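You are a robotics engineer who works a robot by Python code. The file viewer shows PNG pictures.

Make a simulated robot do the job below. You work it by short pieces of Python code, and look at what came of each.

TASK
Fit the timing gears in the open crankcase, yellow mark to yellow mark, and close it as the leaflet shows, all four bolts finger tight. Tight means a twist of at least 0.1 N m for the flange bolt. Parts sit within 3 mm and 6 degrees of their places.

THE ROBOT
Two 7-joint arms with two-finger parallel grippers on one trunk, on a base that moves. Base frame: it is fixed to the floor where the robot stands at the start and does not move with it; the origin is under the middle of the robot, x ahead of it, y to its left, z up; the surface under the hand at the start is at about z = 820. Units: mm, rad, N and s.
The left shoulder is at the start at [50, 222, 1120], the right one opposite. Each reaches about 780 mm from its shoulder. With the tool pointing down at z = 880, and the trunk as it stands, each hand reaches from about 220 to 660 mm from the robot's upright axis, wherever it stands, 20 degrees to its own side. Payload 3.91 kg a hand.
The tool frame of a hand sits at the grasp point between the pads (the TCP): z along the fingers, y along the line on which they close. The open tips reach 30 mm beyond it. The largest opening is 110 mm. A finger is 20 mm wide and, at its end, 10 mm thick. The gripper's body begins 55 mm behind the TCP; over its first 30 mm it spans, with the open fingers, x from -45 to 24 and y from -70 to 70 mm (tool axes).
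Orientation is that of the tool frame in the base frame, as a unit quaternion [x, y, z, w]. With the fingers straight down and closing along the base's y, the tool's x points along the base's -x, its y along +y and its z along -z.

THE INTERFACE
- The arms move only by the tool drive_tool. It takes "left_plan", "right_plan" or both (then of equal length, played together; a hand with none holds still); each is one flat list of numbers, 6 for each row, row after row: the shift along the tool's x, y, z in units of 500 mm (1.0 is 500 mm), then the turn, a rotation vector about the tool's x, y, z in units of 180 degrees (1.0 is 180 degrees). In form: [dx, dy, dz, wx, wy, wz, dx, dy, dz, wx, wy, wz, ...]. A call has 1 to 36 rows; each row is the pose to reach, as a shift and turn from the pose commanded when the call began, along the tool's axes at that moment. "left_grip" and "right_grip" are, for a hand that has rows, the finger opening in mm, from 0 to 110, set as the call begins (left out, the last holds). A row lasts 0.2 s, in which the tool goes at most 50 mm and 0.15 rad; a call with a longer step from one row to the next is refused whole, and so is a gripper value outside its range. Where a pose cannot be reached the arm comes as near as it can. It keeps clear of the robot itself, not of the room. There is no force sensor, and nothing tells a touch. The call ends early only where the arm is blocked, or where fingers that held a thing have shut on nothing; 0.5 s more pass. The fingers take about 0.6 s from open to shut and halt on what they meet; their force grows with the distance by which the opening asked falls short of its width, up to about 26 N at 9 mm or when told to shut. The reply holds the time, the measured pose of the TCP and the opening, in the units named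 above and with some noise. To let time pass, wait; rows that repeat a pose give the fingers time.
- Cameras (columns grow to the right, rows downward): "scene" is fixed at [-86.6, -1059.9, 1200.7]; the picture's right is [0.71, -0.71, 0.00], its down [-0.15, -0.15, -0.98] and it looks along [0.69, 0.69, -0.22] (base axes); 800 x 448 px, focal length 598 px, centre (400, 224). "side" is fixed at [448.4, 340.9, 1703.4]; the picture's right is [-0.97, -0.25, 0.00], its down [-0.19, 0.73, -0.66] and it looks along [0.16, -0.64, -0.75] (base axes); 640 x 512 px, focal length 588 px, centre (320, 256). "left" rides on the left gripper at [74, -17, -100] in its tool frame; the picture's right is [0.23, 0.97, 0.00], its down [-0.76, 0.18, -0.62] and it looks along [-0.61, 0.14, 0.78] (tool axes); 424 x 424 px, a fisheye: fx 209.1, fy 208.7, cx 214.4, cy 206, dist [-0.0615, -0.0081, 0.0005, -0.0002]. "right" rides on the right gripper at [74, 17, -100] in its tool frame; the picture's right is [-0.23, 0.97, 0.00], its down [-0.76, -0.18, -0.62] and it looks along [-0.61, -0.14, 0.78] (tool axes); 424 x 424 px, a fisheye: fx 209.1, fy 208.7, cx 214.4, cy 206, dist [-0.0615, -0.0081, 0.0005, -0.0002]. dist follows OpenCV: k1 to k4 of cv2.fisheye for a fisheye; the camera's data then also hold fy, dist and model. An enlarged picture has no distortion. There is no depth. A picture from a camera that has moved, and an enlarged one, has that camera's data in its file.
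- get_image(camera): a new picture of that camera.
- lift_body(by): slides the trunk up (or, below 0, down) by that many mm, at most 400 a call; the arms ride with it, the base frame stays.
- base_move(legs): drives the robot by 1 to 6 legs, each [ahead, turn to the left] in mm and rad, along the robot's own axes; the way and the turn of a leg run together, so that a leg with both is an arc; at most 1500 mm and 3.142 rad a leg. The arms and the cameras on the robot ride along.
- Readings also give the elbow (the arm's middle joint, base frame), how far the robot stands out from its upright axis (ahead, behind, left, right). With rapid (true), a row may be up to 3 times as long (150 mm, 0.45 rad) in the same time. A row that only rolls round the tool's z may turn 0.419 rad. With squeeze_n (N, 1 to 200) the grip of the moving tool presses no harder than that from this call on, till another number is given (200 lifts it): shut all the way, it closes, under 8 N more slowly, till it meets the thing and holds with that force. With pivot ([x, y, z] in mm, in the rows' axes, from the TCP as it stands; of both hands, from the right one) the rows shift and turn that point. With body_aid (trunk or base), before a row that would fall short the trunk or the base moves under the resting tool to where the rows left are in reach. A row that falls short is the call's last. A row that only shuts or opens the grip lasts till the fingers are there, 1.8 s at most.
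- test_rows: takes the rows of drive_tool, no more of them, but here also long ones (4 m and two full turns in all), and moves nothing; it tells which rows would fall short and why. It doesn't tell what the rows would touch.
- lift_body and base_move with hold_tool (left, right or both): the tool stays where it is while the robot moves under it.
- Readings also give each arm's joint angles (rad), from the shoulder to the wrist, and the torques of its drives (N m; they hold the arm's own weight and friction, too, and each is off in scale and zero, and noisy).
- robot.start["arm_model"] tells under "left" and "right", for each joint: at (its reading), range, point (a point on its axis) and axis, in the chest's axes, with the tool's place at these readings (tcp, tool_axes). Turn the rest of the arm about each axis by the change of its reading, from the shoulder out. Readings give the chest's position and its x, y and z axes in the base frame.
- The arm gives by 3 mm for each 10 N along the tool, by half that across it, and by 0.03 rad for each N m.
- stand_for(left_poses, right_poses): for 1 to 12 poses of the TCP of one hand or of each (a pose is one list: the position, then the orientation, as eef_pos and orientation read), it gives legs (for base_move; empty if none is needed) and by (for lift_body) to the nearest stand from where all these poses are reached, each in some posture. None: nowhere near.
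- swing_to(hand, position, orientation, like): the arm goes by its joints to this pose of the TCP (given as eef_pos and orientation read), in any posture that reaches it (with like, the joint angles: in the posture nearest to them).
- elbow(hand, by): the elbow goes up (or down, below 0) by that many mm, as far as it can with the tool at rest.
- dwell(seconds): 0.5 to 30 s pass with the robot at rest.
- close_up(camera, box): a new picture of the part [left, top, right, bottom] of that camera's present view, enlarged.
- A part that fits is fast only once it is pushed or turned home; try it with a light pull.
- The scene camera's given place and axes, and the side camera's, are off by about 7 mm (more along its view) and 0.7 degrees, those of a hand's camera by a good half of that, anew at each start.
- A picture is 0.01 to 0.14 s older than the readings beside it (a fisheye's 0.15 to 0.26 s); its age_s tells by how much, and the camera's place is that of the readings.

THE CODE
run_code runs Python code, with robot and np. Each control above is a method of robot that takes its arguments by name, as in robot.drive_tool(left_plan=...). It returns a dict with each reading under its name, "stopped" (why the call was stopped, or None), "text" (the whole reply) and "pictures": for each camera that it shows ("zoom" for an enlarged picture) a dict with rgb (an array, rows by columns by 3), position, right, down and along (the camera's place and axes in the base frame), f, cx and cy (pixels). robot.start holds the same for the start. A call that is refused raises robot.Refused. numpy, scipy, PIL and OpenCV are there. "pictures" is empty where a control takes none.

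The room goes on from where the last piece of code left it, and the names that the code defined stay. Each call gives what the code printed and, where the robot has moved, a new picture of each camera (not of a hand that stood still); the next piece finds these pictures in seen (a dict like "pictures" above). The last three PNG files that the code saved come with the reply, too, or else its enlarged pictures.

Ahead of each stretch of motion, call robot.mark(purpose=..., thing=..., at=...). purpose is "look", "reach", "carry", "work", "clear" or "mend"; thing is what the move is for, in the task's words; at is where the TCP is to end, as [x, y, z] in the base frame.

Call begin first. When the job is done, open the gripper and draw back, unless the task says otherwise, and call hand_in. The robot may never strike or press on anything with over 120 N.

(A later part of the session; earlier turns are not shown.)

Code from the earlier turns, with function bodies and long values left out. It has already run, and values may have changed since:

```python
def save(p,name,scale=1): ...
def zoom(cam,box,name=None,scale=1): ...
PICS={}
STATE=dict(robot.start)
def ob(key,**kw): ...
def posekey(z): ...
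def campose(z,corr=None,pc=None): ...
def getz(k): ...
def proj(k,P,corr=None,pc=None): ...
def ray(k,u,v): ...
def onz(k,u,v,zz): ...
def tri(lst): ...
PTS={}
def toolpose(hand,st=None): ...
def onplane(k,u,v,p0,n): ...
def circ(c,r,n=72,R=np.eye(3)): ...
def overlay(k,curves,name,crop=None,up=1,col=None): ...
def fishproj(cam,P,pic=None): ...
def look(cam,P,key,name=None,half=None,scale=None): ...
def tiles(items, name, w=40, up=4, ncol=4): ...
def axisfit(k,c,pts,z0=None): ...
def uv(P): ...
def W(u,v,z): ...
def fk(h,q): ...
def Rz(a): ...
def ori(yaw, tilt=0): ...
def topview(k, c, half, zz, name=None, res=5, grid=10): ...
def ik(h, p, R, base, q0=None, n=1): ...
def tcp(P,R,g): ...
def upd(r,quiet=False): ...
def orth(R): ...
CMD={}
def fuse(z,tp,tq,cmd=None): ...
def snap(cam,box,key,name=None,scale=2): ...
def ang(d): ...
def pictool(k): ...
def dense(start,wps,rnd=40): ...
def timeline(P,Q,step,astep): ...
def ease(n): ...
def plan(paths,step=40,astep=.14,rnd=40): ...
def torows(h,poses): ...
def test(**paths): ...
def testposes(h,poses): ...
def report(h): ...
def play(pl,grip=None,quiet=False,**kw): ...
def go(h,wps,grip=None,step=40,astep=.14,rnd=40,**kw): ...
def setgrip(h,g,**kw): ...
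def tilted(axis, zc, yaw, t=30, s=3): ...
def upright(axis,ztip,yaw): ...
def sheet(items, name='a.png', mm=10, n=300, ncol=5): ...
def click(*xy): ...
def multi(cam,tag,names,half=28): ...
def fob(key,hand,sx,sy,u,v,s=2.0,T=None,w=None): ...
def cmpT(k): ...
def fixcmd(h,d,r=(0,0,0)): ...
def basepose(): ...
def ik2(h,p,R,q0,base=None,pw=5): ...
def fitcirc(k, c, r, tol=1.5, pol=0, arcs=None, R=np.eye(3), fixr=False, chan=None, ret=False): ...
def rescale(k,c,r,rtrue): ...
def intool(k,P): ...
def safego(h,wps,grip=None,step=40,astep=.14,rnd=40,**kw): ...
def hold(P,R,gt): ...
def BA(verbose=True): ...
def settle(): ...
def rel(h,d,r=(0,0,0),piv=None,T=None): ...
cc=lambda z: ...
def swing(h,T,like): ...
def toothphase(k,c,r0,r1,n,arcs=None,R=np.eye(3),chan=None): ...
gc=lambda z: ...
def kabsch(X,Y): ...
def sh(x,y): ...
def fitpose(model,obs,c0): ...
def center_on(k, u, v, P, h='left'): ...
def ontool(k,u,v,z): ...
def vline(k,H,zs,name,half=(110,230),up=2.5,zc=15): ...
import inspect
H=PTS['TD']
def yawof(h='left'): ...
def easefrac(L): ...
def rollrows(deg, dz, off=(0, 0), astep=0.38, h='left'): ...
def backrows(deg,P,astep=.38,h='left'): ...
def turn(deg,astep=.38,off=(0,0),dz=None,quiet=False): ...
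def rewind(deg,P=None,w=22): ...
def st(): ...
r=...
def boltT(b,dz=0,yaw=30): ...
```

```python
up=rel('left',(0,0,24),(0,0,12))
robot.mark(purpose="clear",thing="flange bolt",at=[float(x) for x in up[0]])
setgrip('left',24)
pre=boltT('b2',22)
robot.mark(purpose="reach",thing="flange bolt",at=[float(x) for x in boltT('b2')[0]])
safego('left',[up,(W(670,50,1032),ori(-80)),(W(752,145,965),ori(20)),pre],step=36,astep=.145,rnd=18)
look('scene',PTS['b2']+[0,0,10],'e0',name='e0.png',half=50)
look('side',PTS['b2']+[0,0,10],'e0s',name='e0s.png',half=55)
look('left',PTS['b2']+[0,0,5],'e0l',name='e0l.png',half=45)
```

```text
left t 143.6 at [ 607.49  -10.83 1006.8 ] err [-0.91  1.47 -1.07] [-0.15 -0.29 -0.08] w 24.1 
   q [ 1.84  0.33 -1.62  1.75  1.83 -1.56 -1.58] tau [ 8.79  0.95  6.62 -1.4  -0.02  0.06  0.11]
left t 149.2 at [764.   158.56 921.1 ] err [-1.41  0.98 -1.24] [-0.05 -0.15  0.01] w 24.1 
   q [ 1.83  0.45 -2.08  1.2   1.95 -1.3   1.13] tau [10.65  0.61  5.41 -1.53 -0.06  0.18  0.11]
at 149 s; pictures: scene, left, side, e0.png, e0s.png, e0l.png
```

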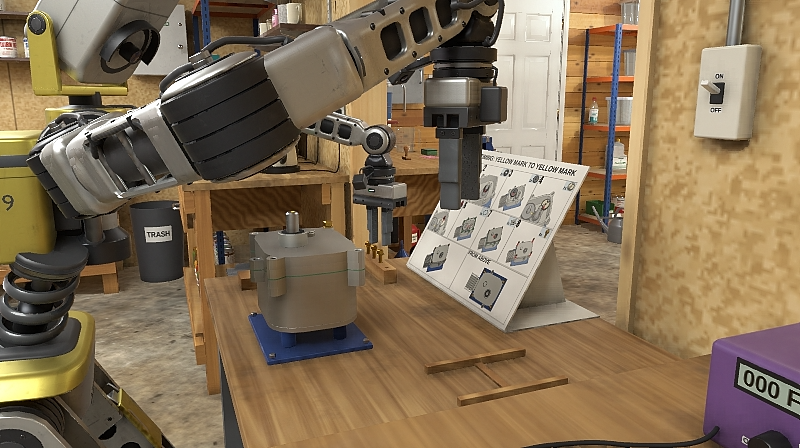

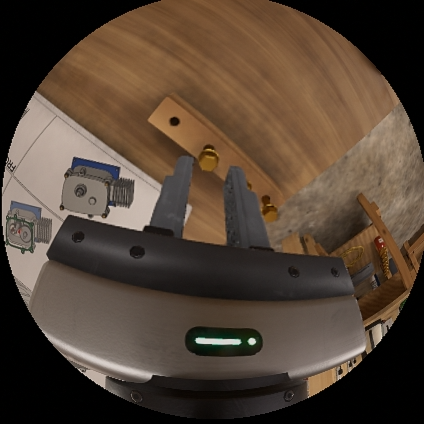

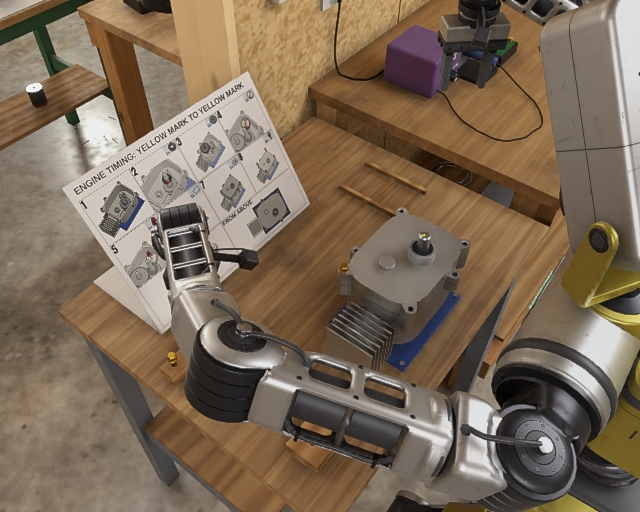

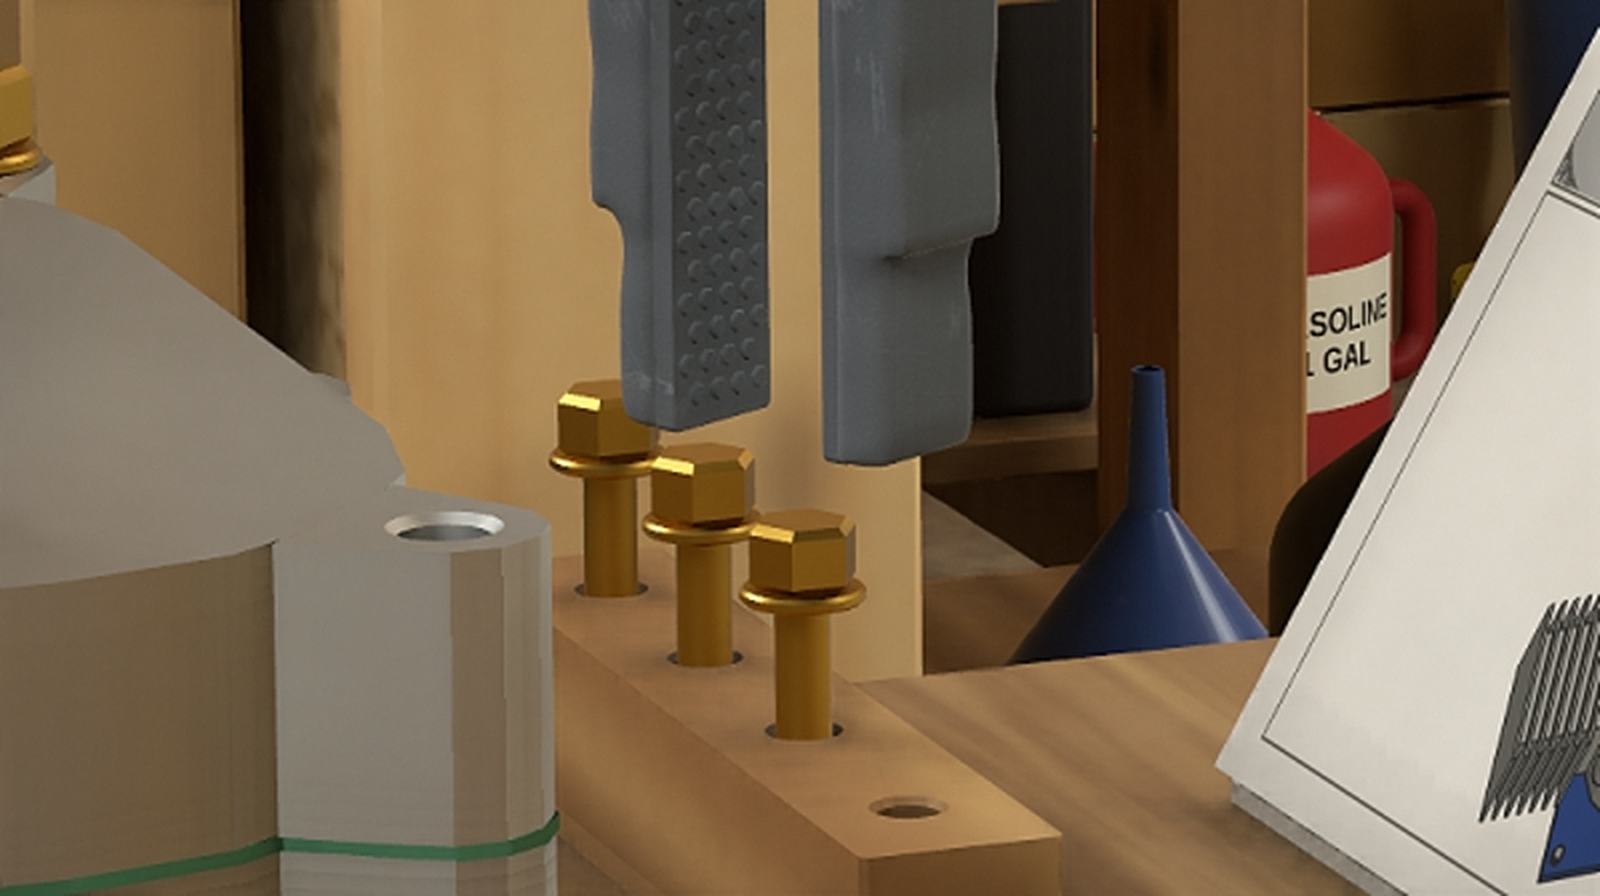

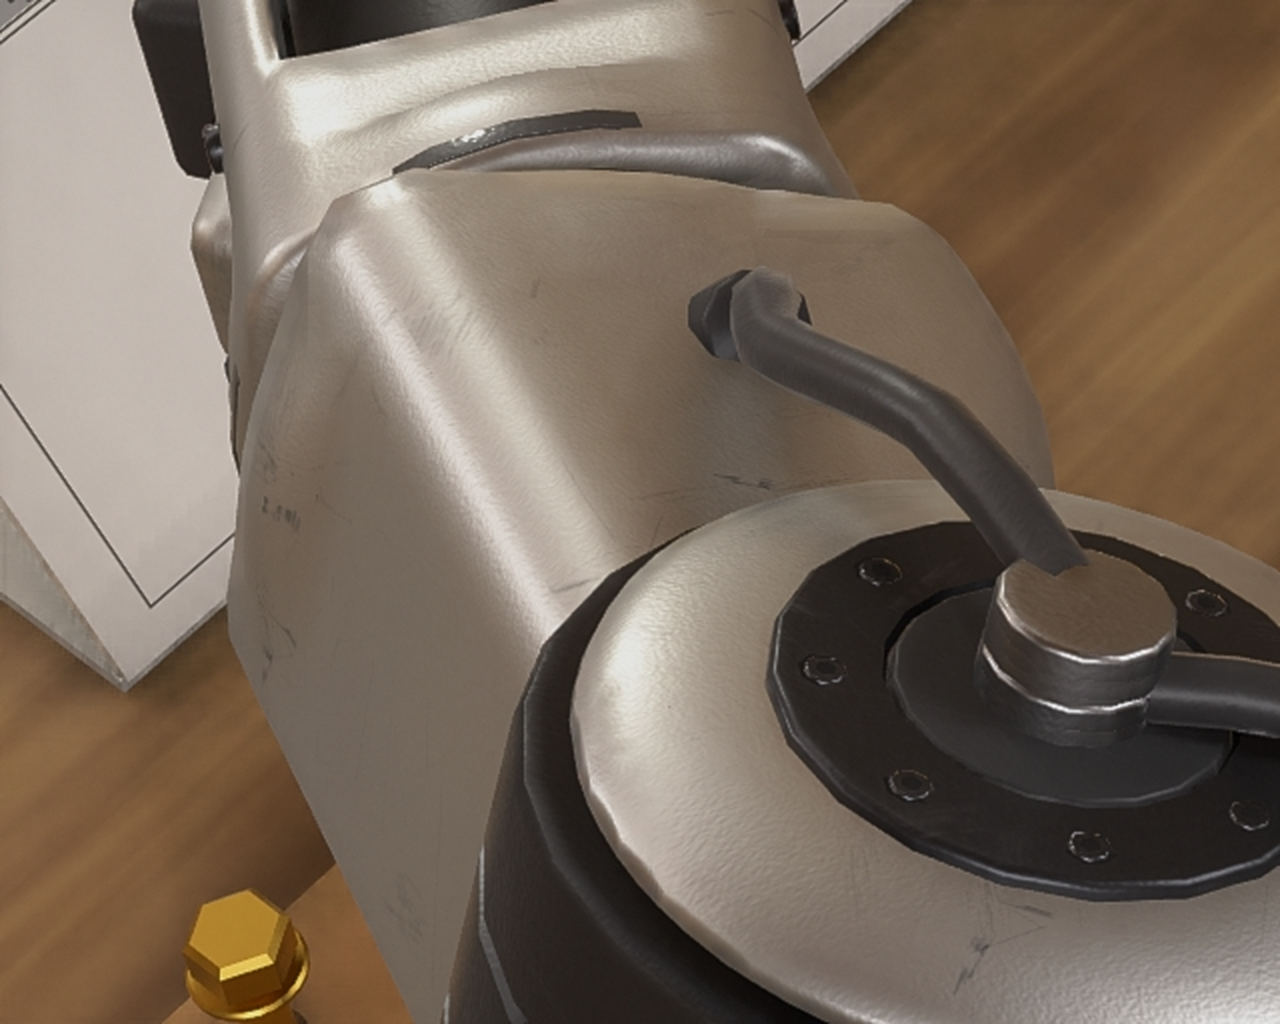

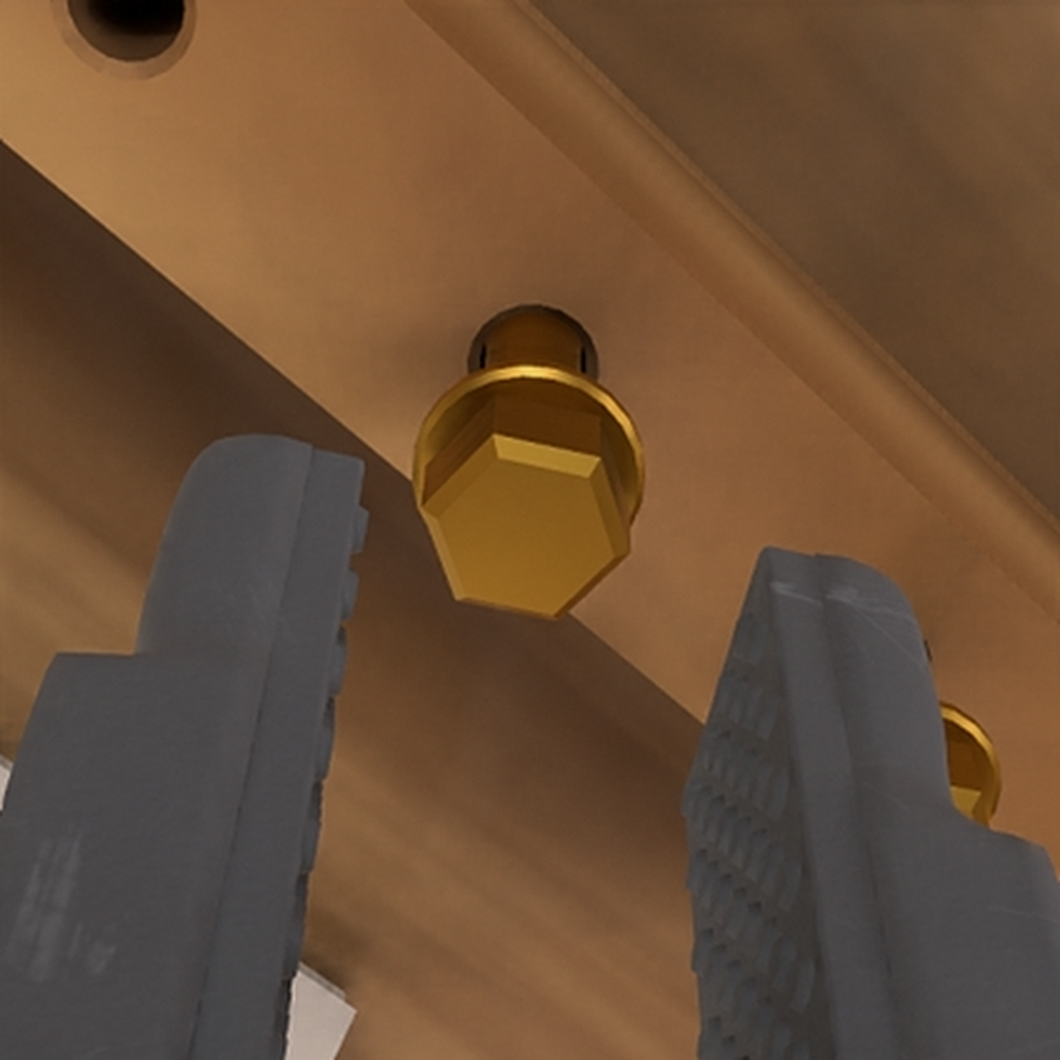

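```python
o=ontool('e0l',528,538,43.8); print(o)
# scene: finger mid against bolt
print(proj('e0',PTS['b2']), proj('e0',CMD['left'][0]-[0,0,30]))
p,R=CMD['left']
for sx,sy in ((10,12.3),(-10,12.3),(10,-12.3)):
    print(sx,sy,proj('e0',p+R@np.array([sx,sy,30.])))
```

```text
[-0.04 -0.56 43.8 ]
[800.29 520.57] [799.32 420.01]
10 12.3 [680.14 420.68]
-10 12.3 [777.53 392.77]
10 -12.3 [821.63 447.92]
at 149 s; pictures: none, as the robot has not moved
```

```python
safego('left',[boltT('b2',1.2)],step=12)
setgrip('left',0)
look('scene',PTS['b2']+[0,0,0],'e1',name='e1.png',half=50)
look('left',PTS['b2']+[0,0,0],'e1l',name='e1l.png',half=45)
```

```text
left t 150.0 at [764.56 158.04 901.3 ] err [-0.85  0.46 -0.24] [-0.05 -0.15  0.01] w 24.1 
   q [ 1.79  0.45 -2.08  1.19  1.92 -1.27  1.14] tau [10.34  0.25  5.73 -1.69 -0.09  0.09  0.08]
left t 150.5 at [764.61 158.17 901.3 ] err [-0.8   0.59 -0.24] [-0.05 -0.15  0.01] w 11.8 
   q [ 1.79  0.45 -2.08  1.19  1.92 -1.27  1.14] tau [10.13 -0.55  5.76 -1.44 -0.03  0.09  0.1 ]
at 151 s; pictures: scene, left, side, e1.png, e1l.png
```

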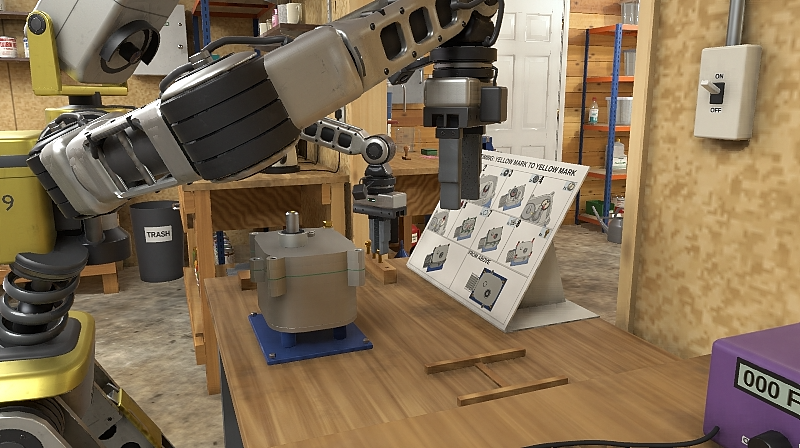

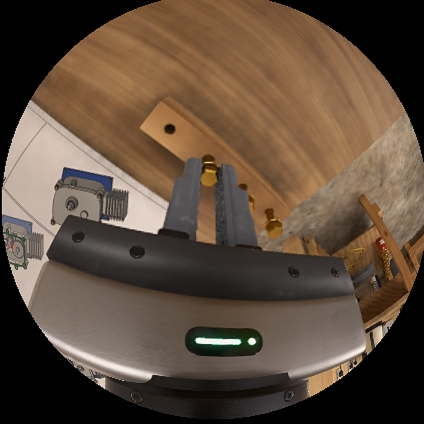

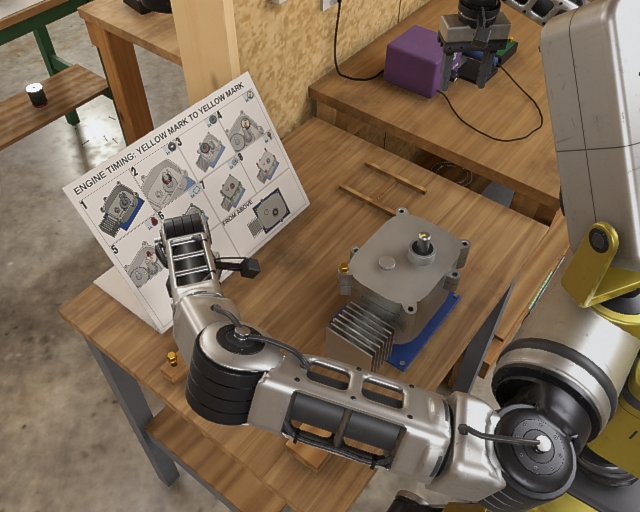

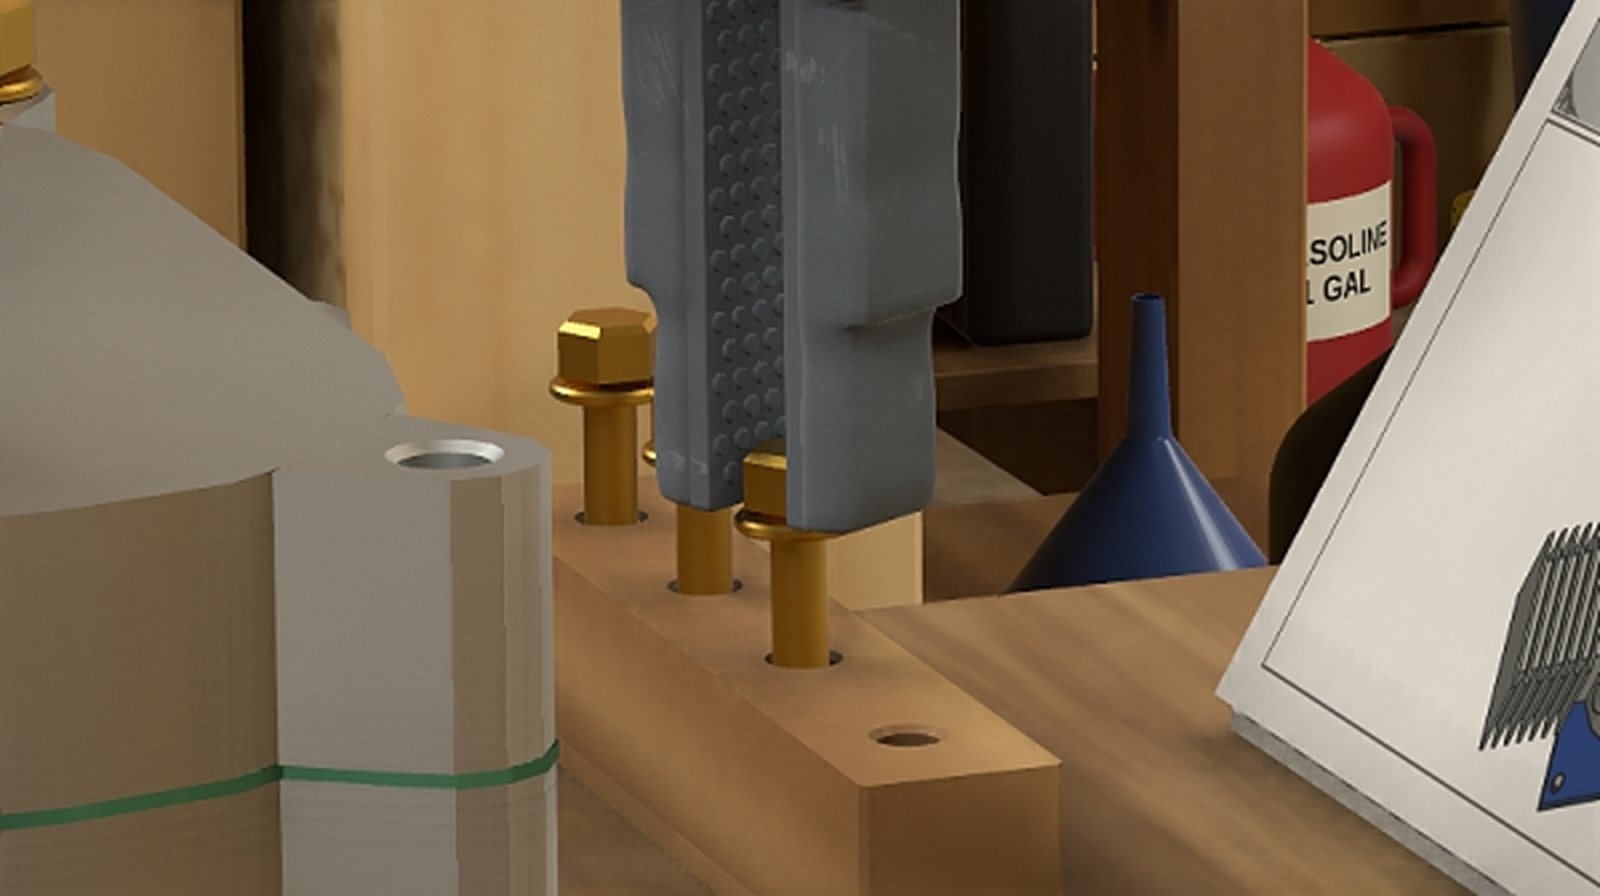

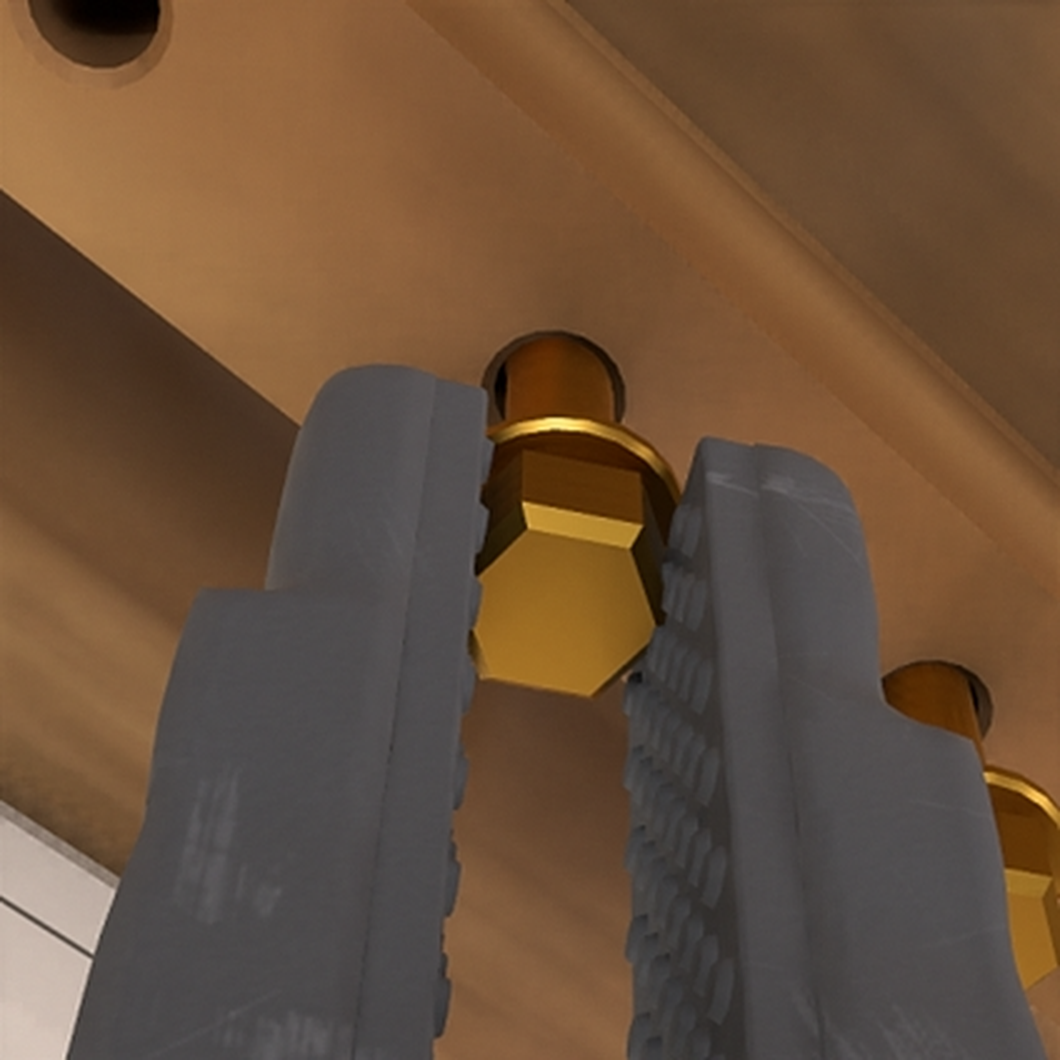

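```python
H=PTS['TB']; AXB=H+W(0.2,0.4,0)
hov=upright(AXB,1028,60)
robot.mark(purpose="carry",thing="flange bolt",at=[float(x) for x in upright(AXB,982,60)[0]])
safego('left',[rel('left',(0,0,60)),(W(690,85,1078),ori(42)),(W(560,-15,1085),ori(52)),(W(483,-97,1083),ori(58)),rel('left',(0,4,14),T=hov),hov],step=36,rnd=18)
look('scene',H+[0,0,25],'f0',name='f0.png',half=60)
look('side',H+[0,0,15],'f0s',name='f0s.png',half=55)
look('left',H+[0,0,15],'f0l',name='f0l.png',half=40)
```

```text
left t 154.7 at [ 481.94 -183.35 1055.1 ] err [-1.18  0.64 -2.9 ] [ 0.01  0.16 -0.05] w 11.8 
   q [ 2.38 -0.25 -1.79  1.55  2.42 -1.25  2.58] tau [ 5.36  9.03  4.38 -2.85 -0.01  0.21  0.08]
at 155 s; pictures: scene, left, side, f0.png, f0s.png, f0l.png
```

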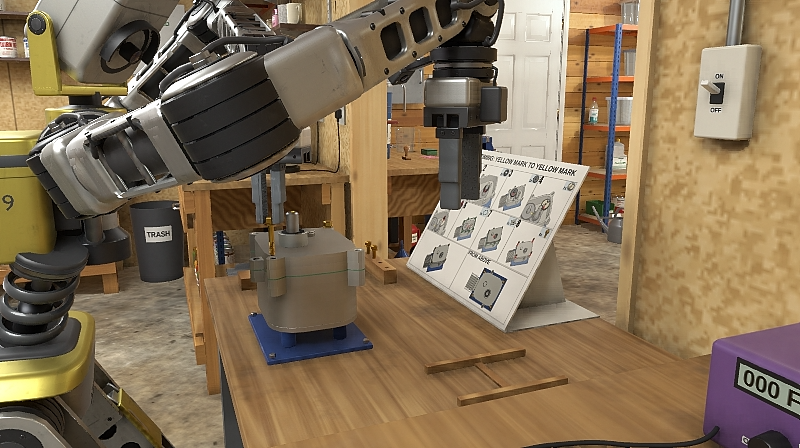

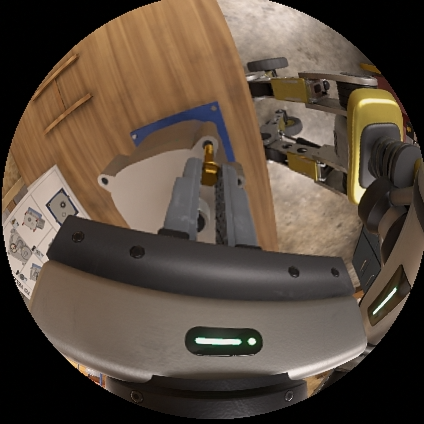

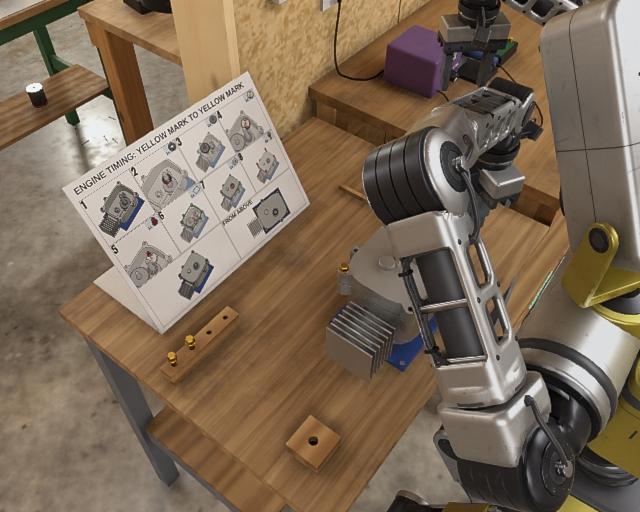

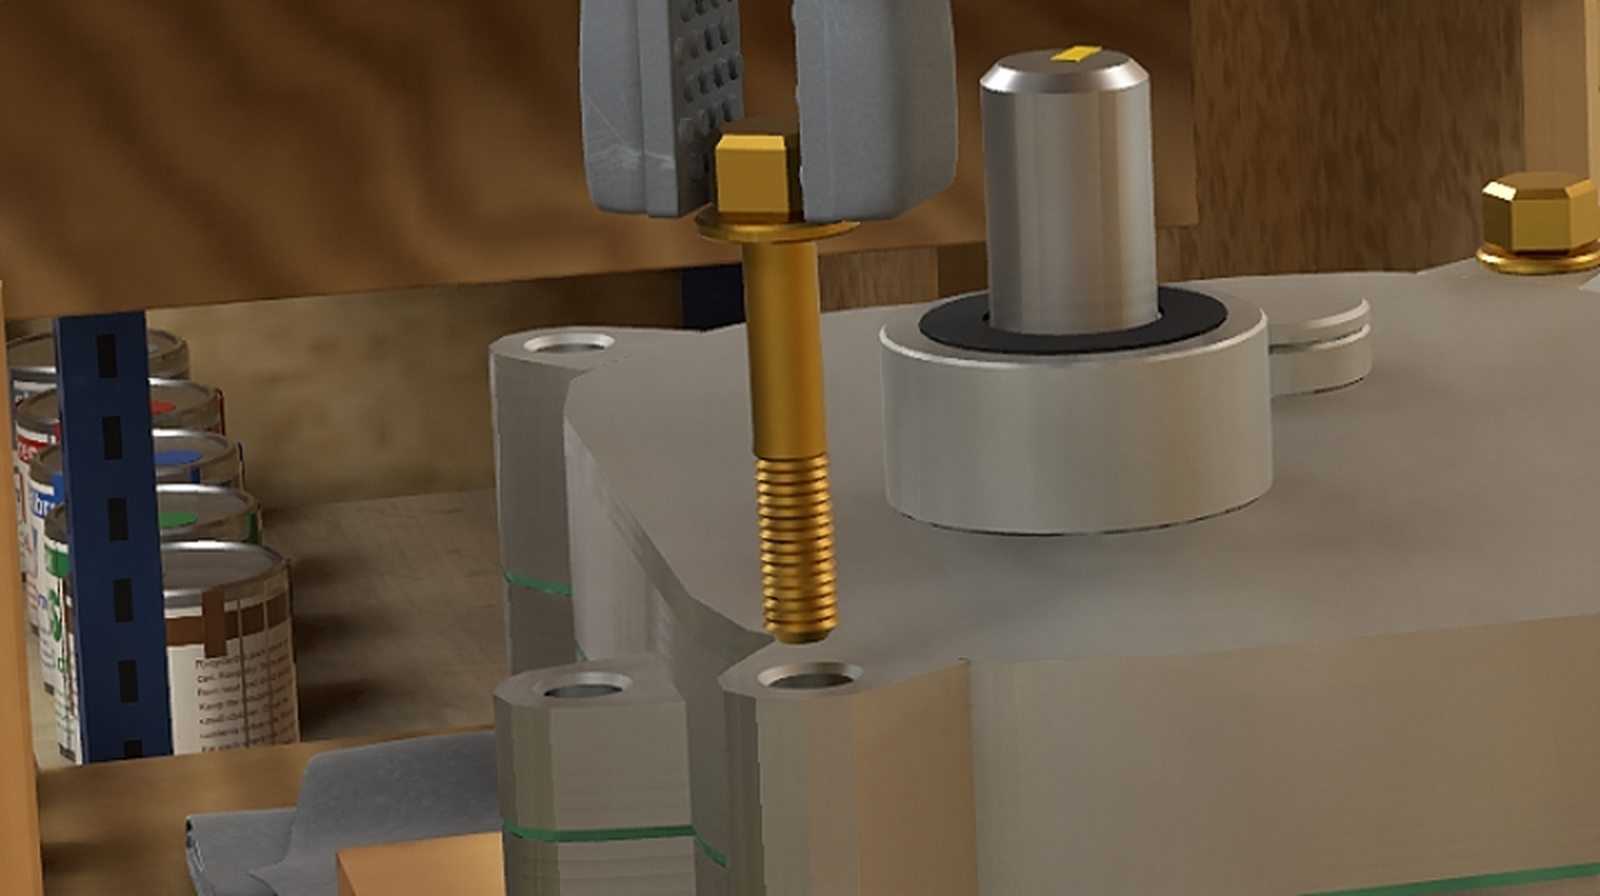

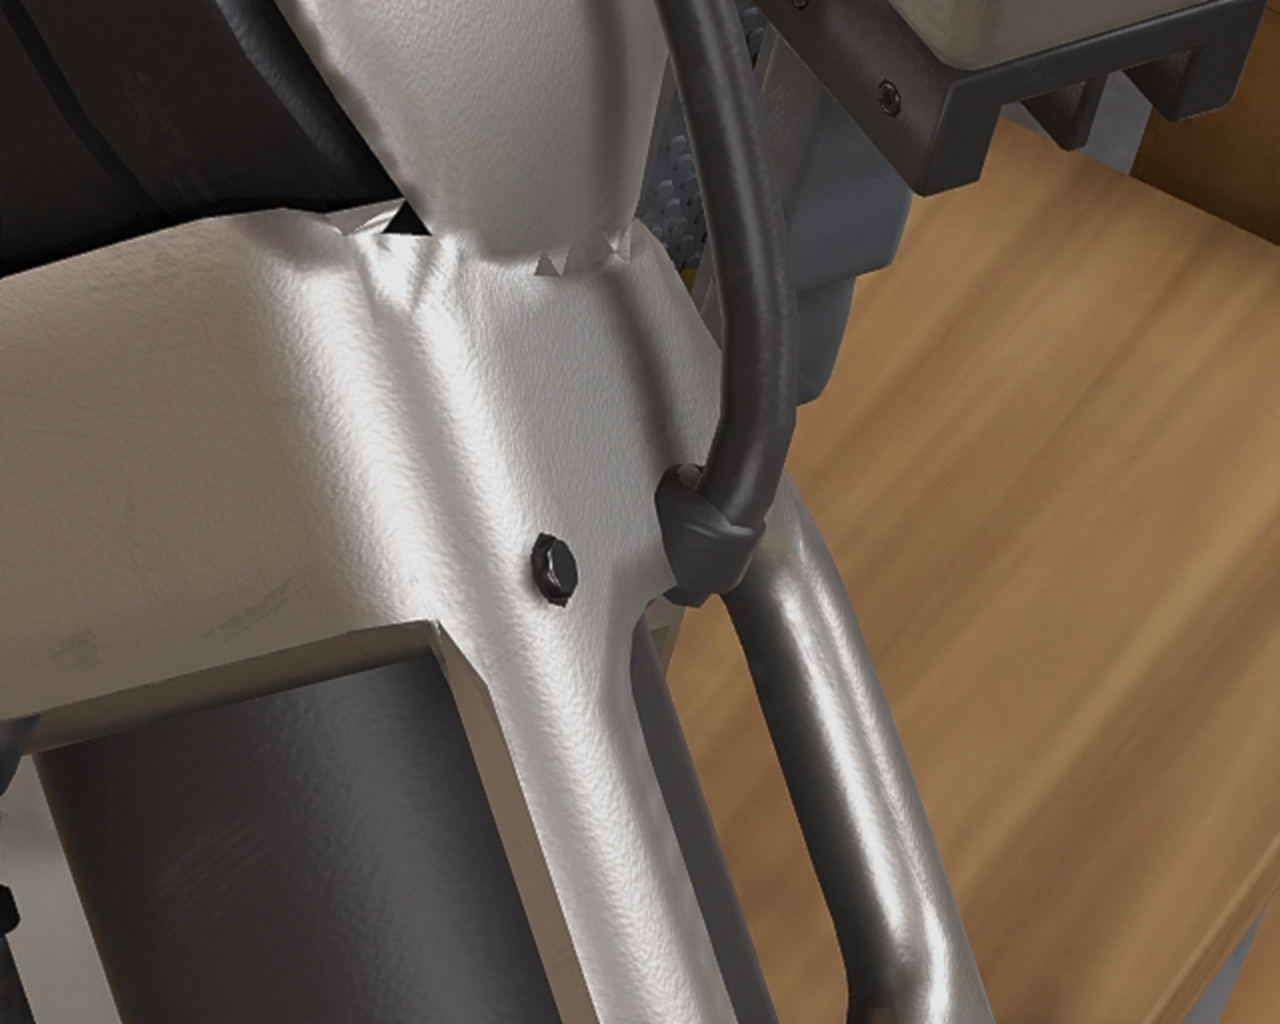

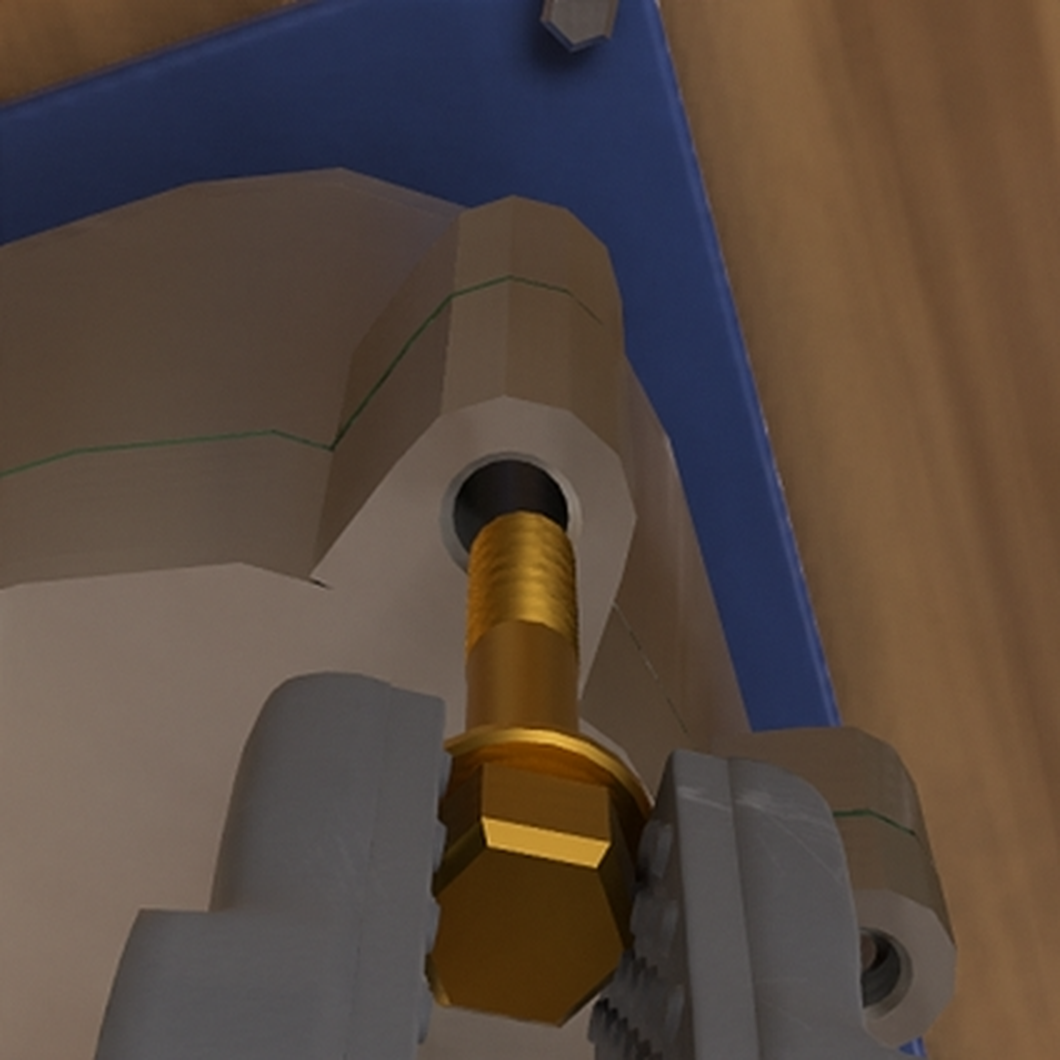

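```python
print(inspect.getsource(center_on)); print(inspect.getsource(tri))
print(proj('f0',H),proj('f0l',H))
def tipoff(ks,kl,hs,hl,ts,tl,heads=None,headl=None):
    center_on(ks,*hs,H); center_on(kl,*hl,H)
    t=tri([(ks,*ts),(kl,*tl)]); P=t[0] if isinstance(t,tuple) else t
    print('tip',uv(P-H))
    if heads:
        t=tri([(ks,*heads),(kl,*headl)]); Q=t[0] if isinstance(t,tuple) else t
        print('head',uv(Q-H))
    return P
P=tipoff('f0','f0l',(810,674),(511,517),(800,634),(522,557),(771,126),(527,936))
print(ontool('f0l',527,936,22.3), ontool('f0l',522,557,78.3))
```

```text
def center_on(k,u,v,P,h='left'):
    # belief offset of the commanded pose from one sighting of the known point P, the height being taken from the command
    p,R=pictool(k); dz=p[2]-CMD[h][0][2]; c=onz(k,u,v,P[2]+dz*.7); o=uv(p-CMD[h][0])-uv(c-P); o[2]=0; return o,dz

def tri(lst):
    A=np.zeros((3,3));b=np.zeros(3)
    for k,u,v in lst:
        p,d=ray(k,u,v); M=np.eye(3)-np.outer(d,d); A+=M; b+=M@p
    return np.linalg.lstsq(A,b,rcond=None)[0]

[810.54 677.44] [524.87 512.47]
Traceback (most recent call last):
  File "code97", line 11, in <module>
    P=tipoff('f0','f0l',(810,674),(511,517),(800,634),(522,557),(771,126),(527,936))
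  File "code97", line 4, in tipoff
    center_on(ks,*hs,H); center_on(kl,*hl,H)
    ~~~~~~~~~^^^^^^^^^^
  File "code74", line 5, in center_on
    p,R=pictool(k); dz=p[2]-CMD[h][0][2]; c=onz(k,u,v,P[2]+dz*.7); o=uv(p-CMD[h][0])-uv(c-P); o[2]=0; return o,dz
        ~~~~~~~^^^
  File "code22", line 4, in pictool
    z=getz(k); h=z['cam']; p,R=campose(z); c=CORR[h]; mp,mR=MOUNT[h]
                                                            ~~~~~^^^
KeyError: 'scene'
at 155 s; pictures: none, as the robot has not moved
```

```python
def tipoff(ks,kl,hs,hl,ts,tl,heads=None,headl=None):
    ds=proj(ks,H)-np.array(hs); dl=proj(kl,H)-np.array(hl)
    P=tri([(ks,*(ts+ds)),(kl,*(tl+dl))]); print('tip',uv(P-H))
    if heads:
        Q=tri([(ks,*(heads+ds)),(kl,*(headl+dl*1.3))]); print('head',uv(Q-H))
    print('scene right',uv(campose(PICS[ks])[1][:,0]),'left right',uv(campose(PICS[kl])[1][:,0]))
    return P
P=tipoff('f0','f0l',(810,674),(511,517),(800,634),(522,557),(771,126),(527,936))
print(ontool('f0l',527,936,22.3), ontool('f0l',522,557,78.3), ontool('f0l',511,517,82.8))
```

```text
tip [-0.47  1.75  4.  ]
head [-1.02  2.36 58.73]
scene right [ 0.93 -0.37 -0.  ] left right [-0.96  0.29  0.01]
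[-0.01  0.25 22.3 ] [-0.68 -0.61 78.3 ] [ 0.42 -1.78 82.8 ]
at 155 s; pictures: none, as the robot has not moved
```

```python
def tau(): return np.array(STATE['left_joint torques'])
def feed(du,dv,h):
    t0=tau()
    zs=[0.8,2.5,h+1,h+5,h+12,h+20,h+27,h+32]
    play({'left':[rel('left',(du*min(1,(i+1)/1.5),dv*min(1,(i+1)/1.5),-z)) for i,z in enumerate(zs)]})
    d=tau()-t0; print('dtau',d)
    if abs(d[3])>1.6 or abs(d[0])>2.5 or abs(d[1])>3: raise RuntimeError('resistance')
    play({'left':[rel('left',(0,0,-z)) for z in (3,6,8,9)]}); print('dtau',tau()-t0)
feed(0.8,-0.8,4.3)
look('scene',H+[0,0,15],'f1',half=60); vline('f1',H,[0,5,10,15,20,25,30],'f1.png',up=2)
```

```text
left t 156.6 at [ 483.44 -184.77 1020.6 ] err [-0.49  0.02 -1.1 ] [-0.08  0.09 -0.19] w 11.8 
   q [ 2.33 -0.28 -1.84  1.59  2.37 -1.18  2.61] tau [ 5.57  7.83  4.59 -2.94 -0.03  0.21  0.15]
dtau [ 0.21 -1.2   0.21 -0.09 -0.02  0.    0.07]
left t 157.6 at [ 483.25 -183.1  1012.8 ] err [-0.67  1.69  0.1 ] [ 0.01  0.16 -0.19] w 11.8 
   q [ 2.32 -0.29 -1.85  1.59  2.36 -1.16  2.62] tau [ 5.53  6.58  5.13 -2.58  0.2   0.27  0.12]
dtau [ 0.17 -2.45  0.75  0.27  0.21  0.06  0.04]
at 158 s; pictures: scene, left, side, f1.png
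```

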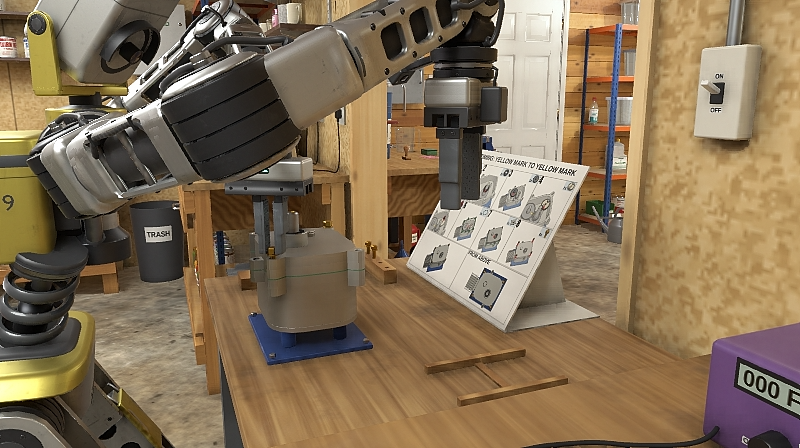

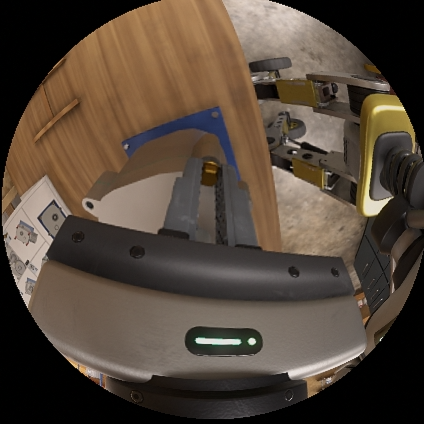

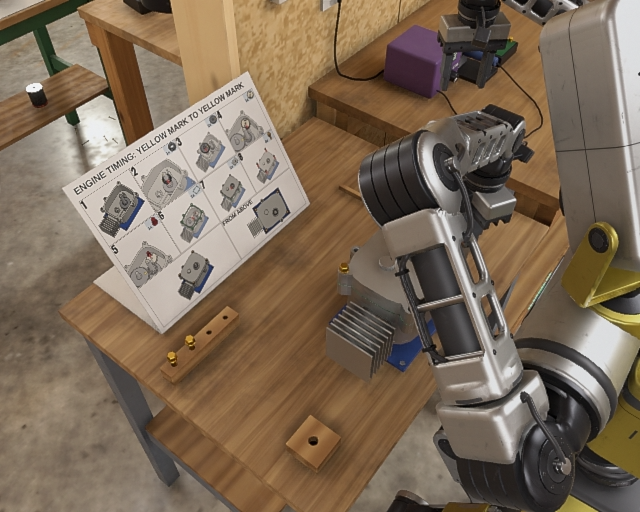

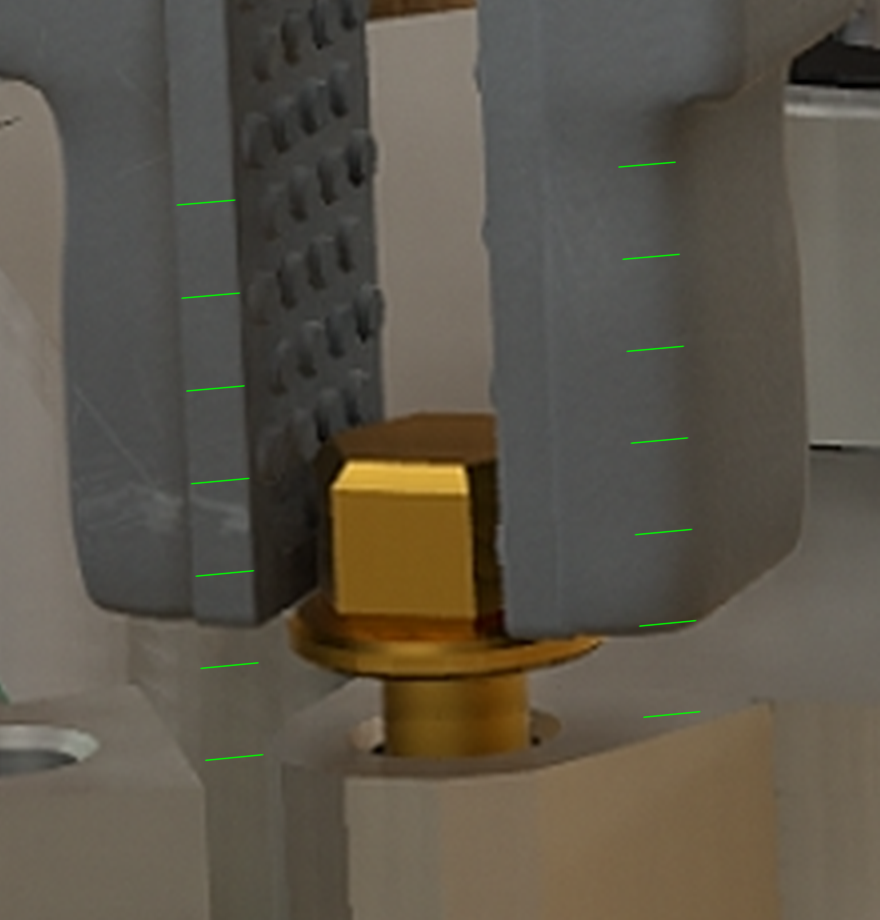

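```python
robot.mark(purpose="work",thing="flange bolt",at=[float(x) for x in CMD['left'][0]-[0,0,5]])
turn(310,dz=-1.5,astep=.36)
look('scene',H+[0,0,15],'f2',half=60); vline('f2',H,[0,5,10,15,20,25,30],'f2.png',up=2)
look('left',H+[0,0,15],'f2l',name='f2l.png',half=45)
```

```text
left t 161.3 at [ 482.18 -183.14 1011.8 ] err [-1.75  1.65  0.6 ] [ 0.08 -0.41 -0.11] w 11.8 
   q [ 1.74 -0.25 -1.42  1.6   1.73 -1.67 -2.52] tau [ 6.02  0.54  6.28 -0.51  0.31  0.54  0.09]
at 161 s; pictures: scene, left, side, f2.png, f2l.png
```

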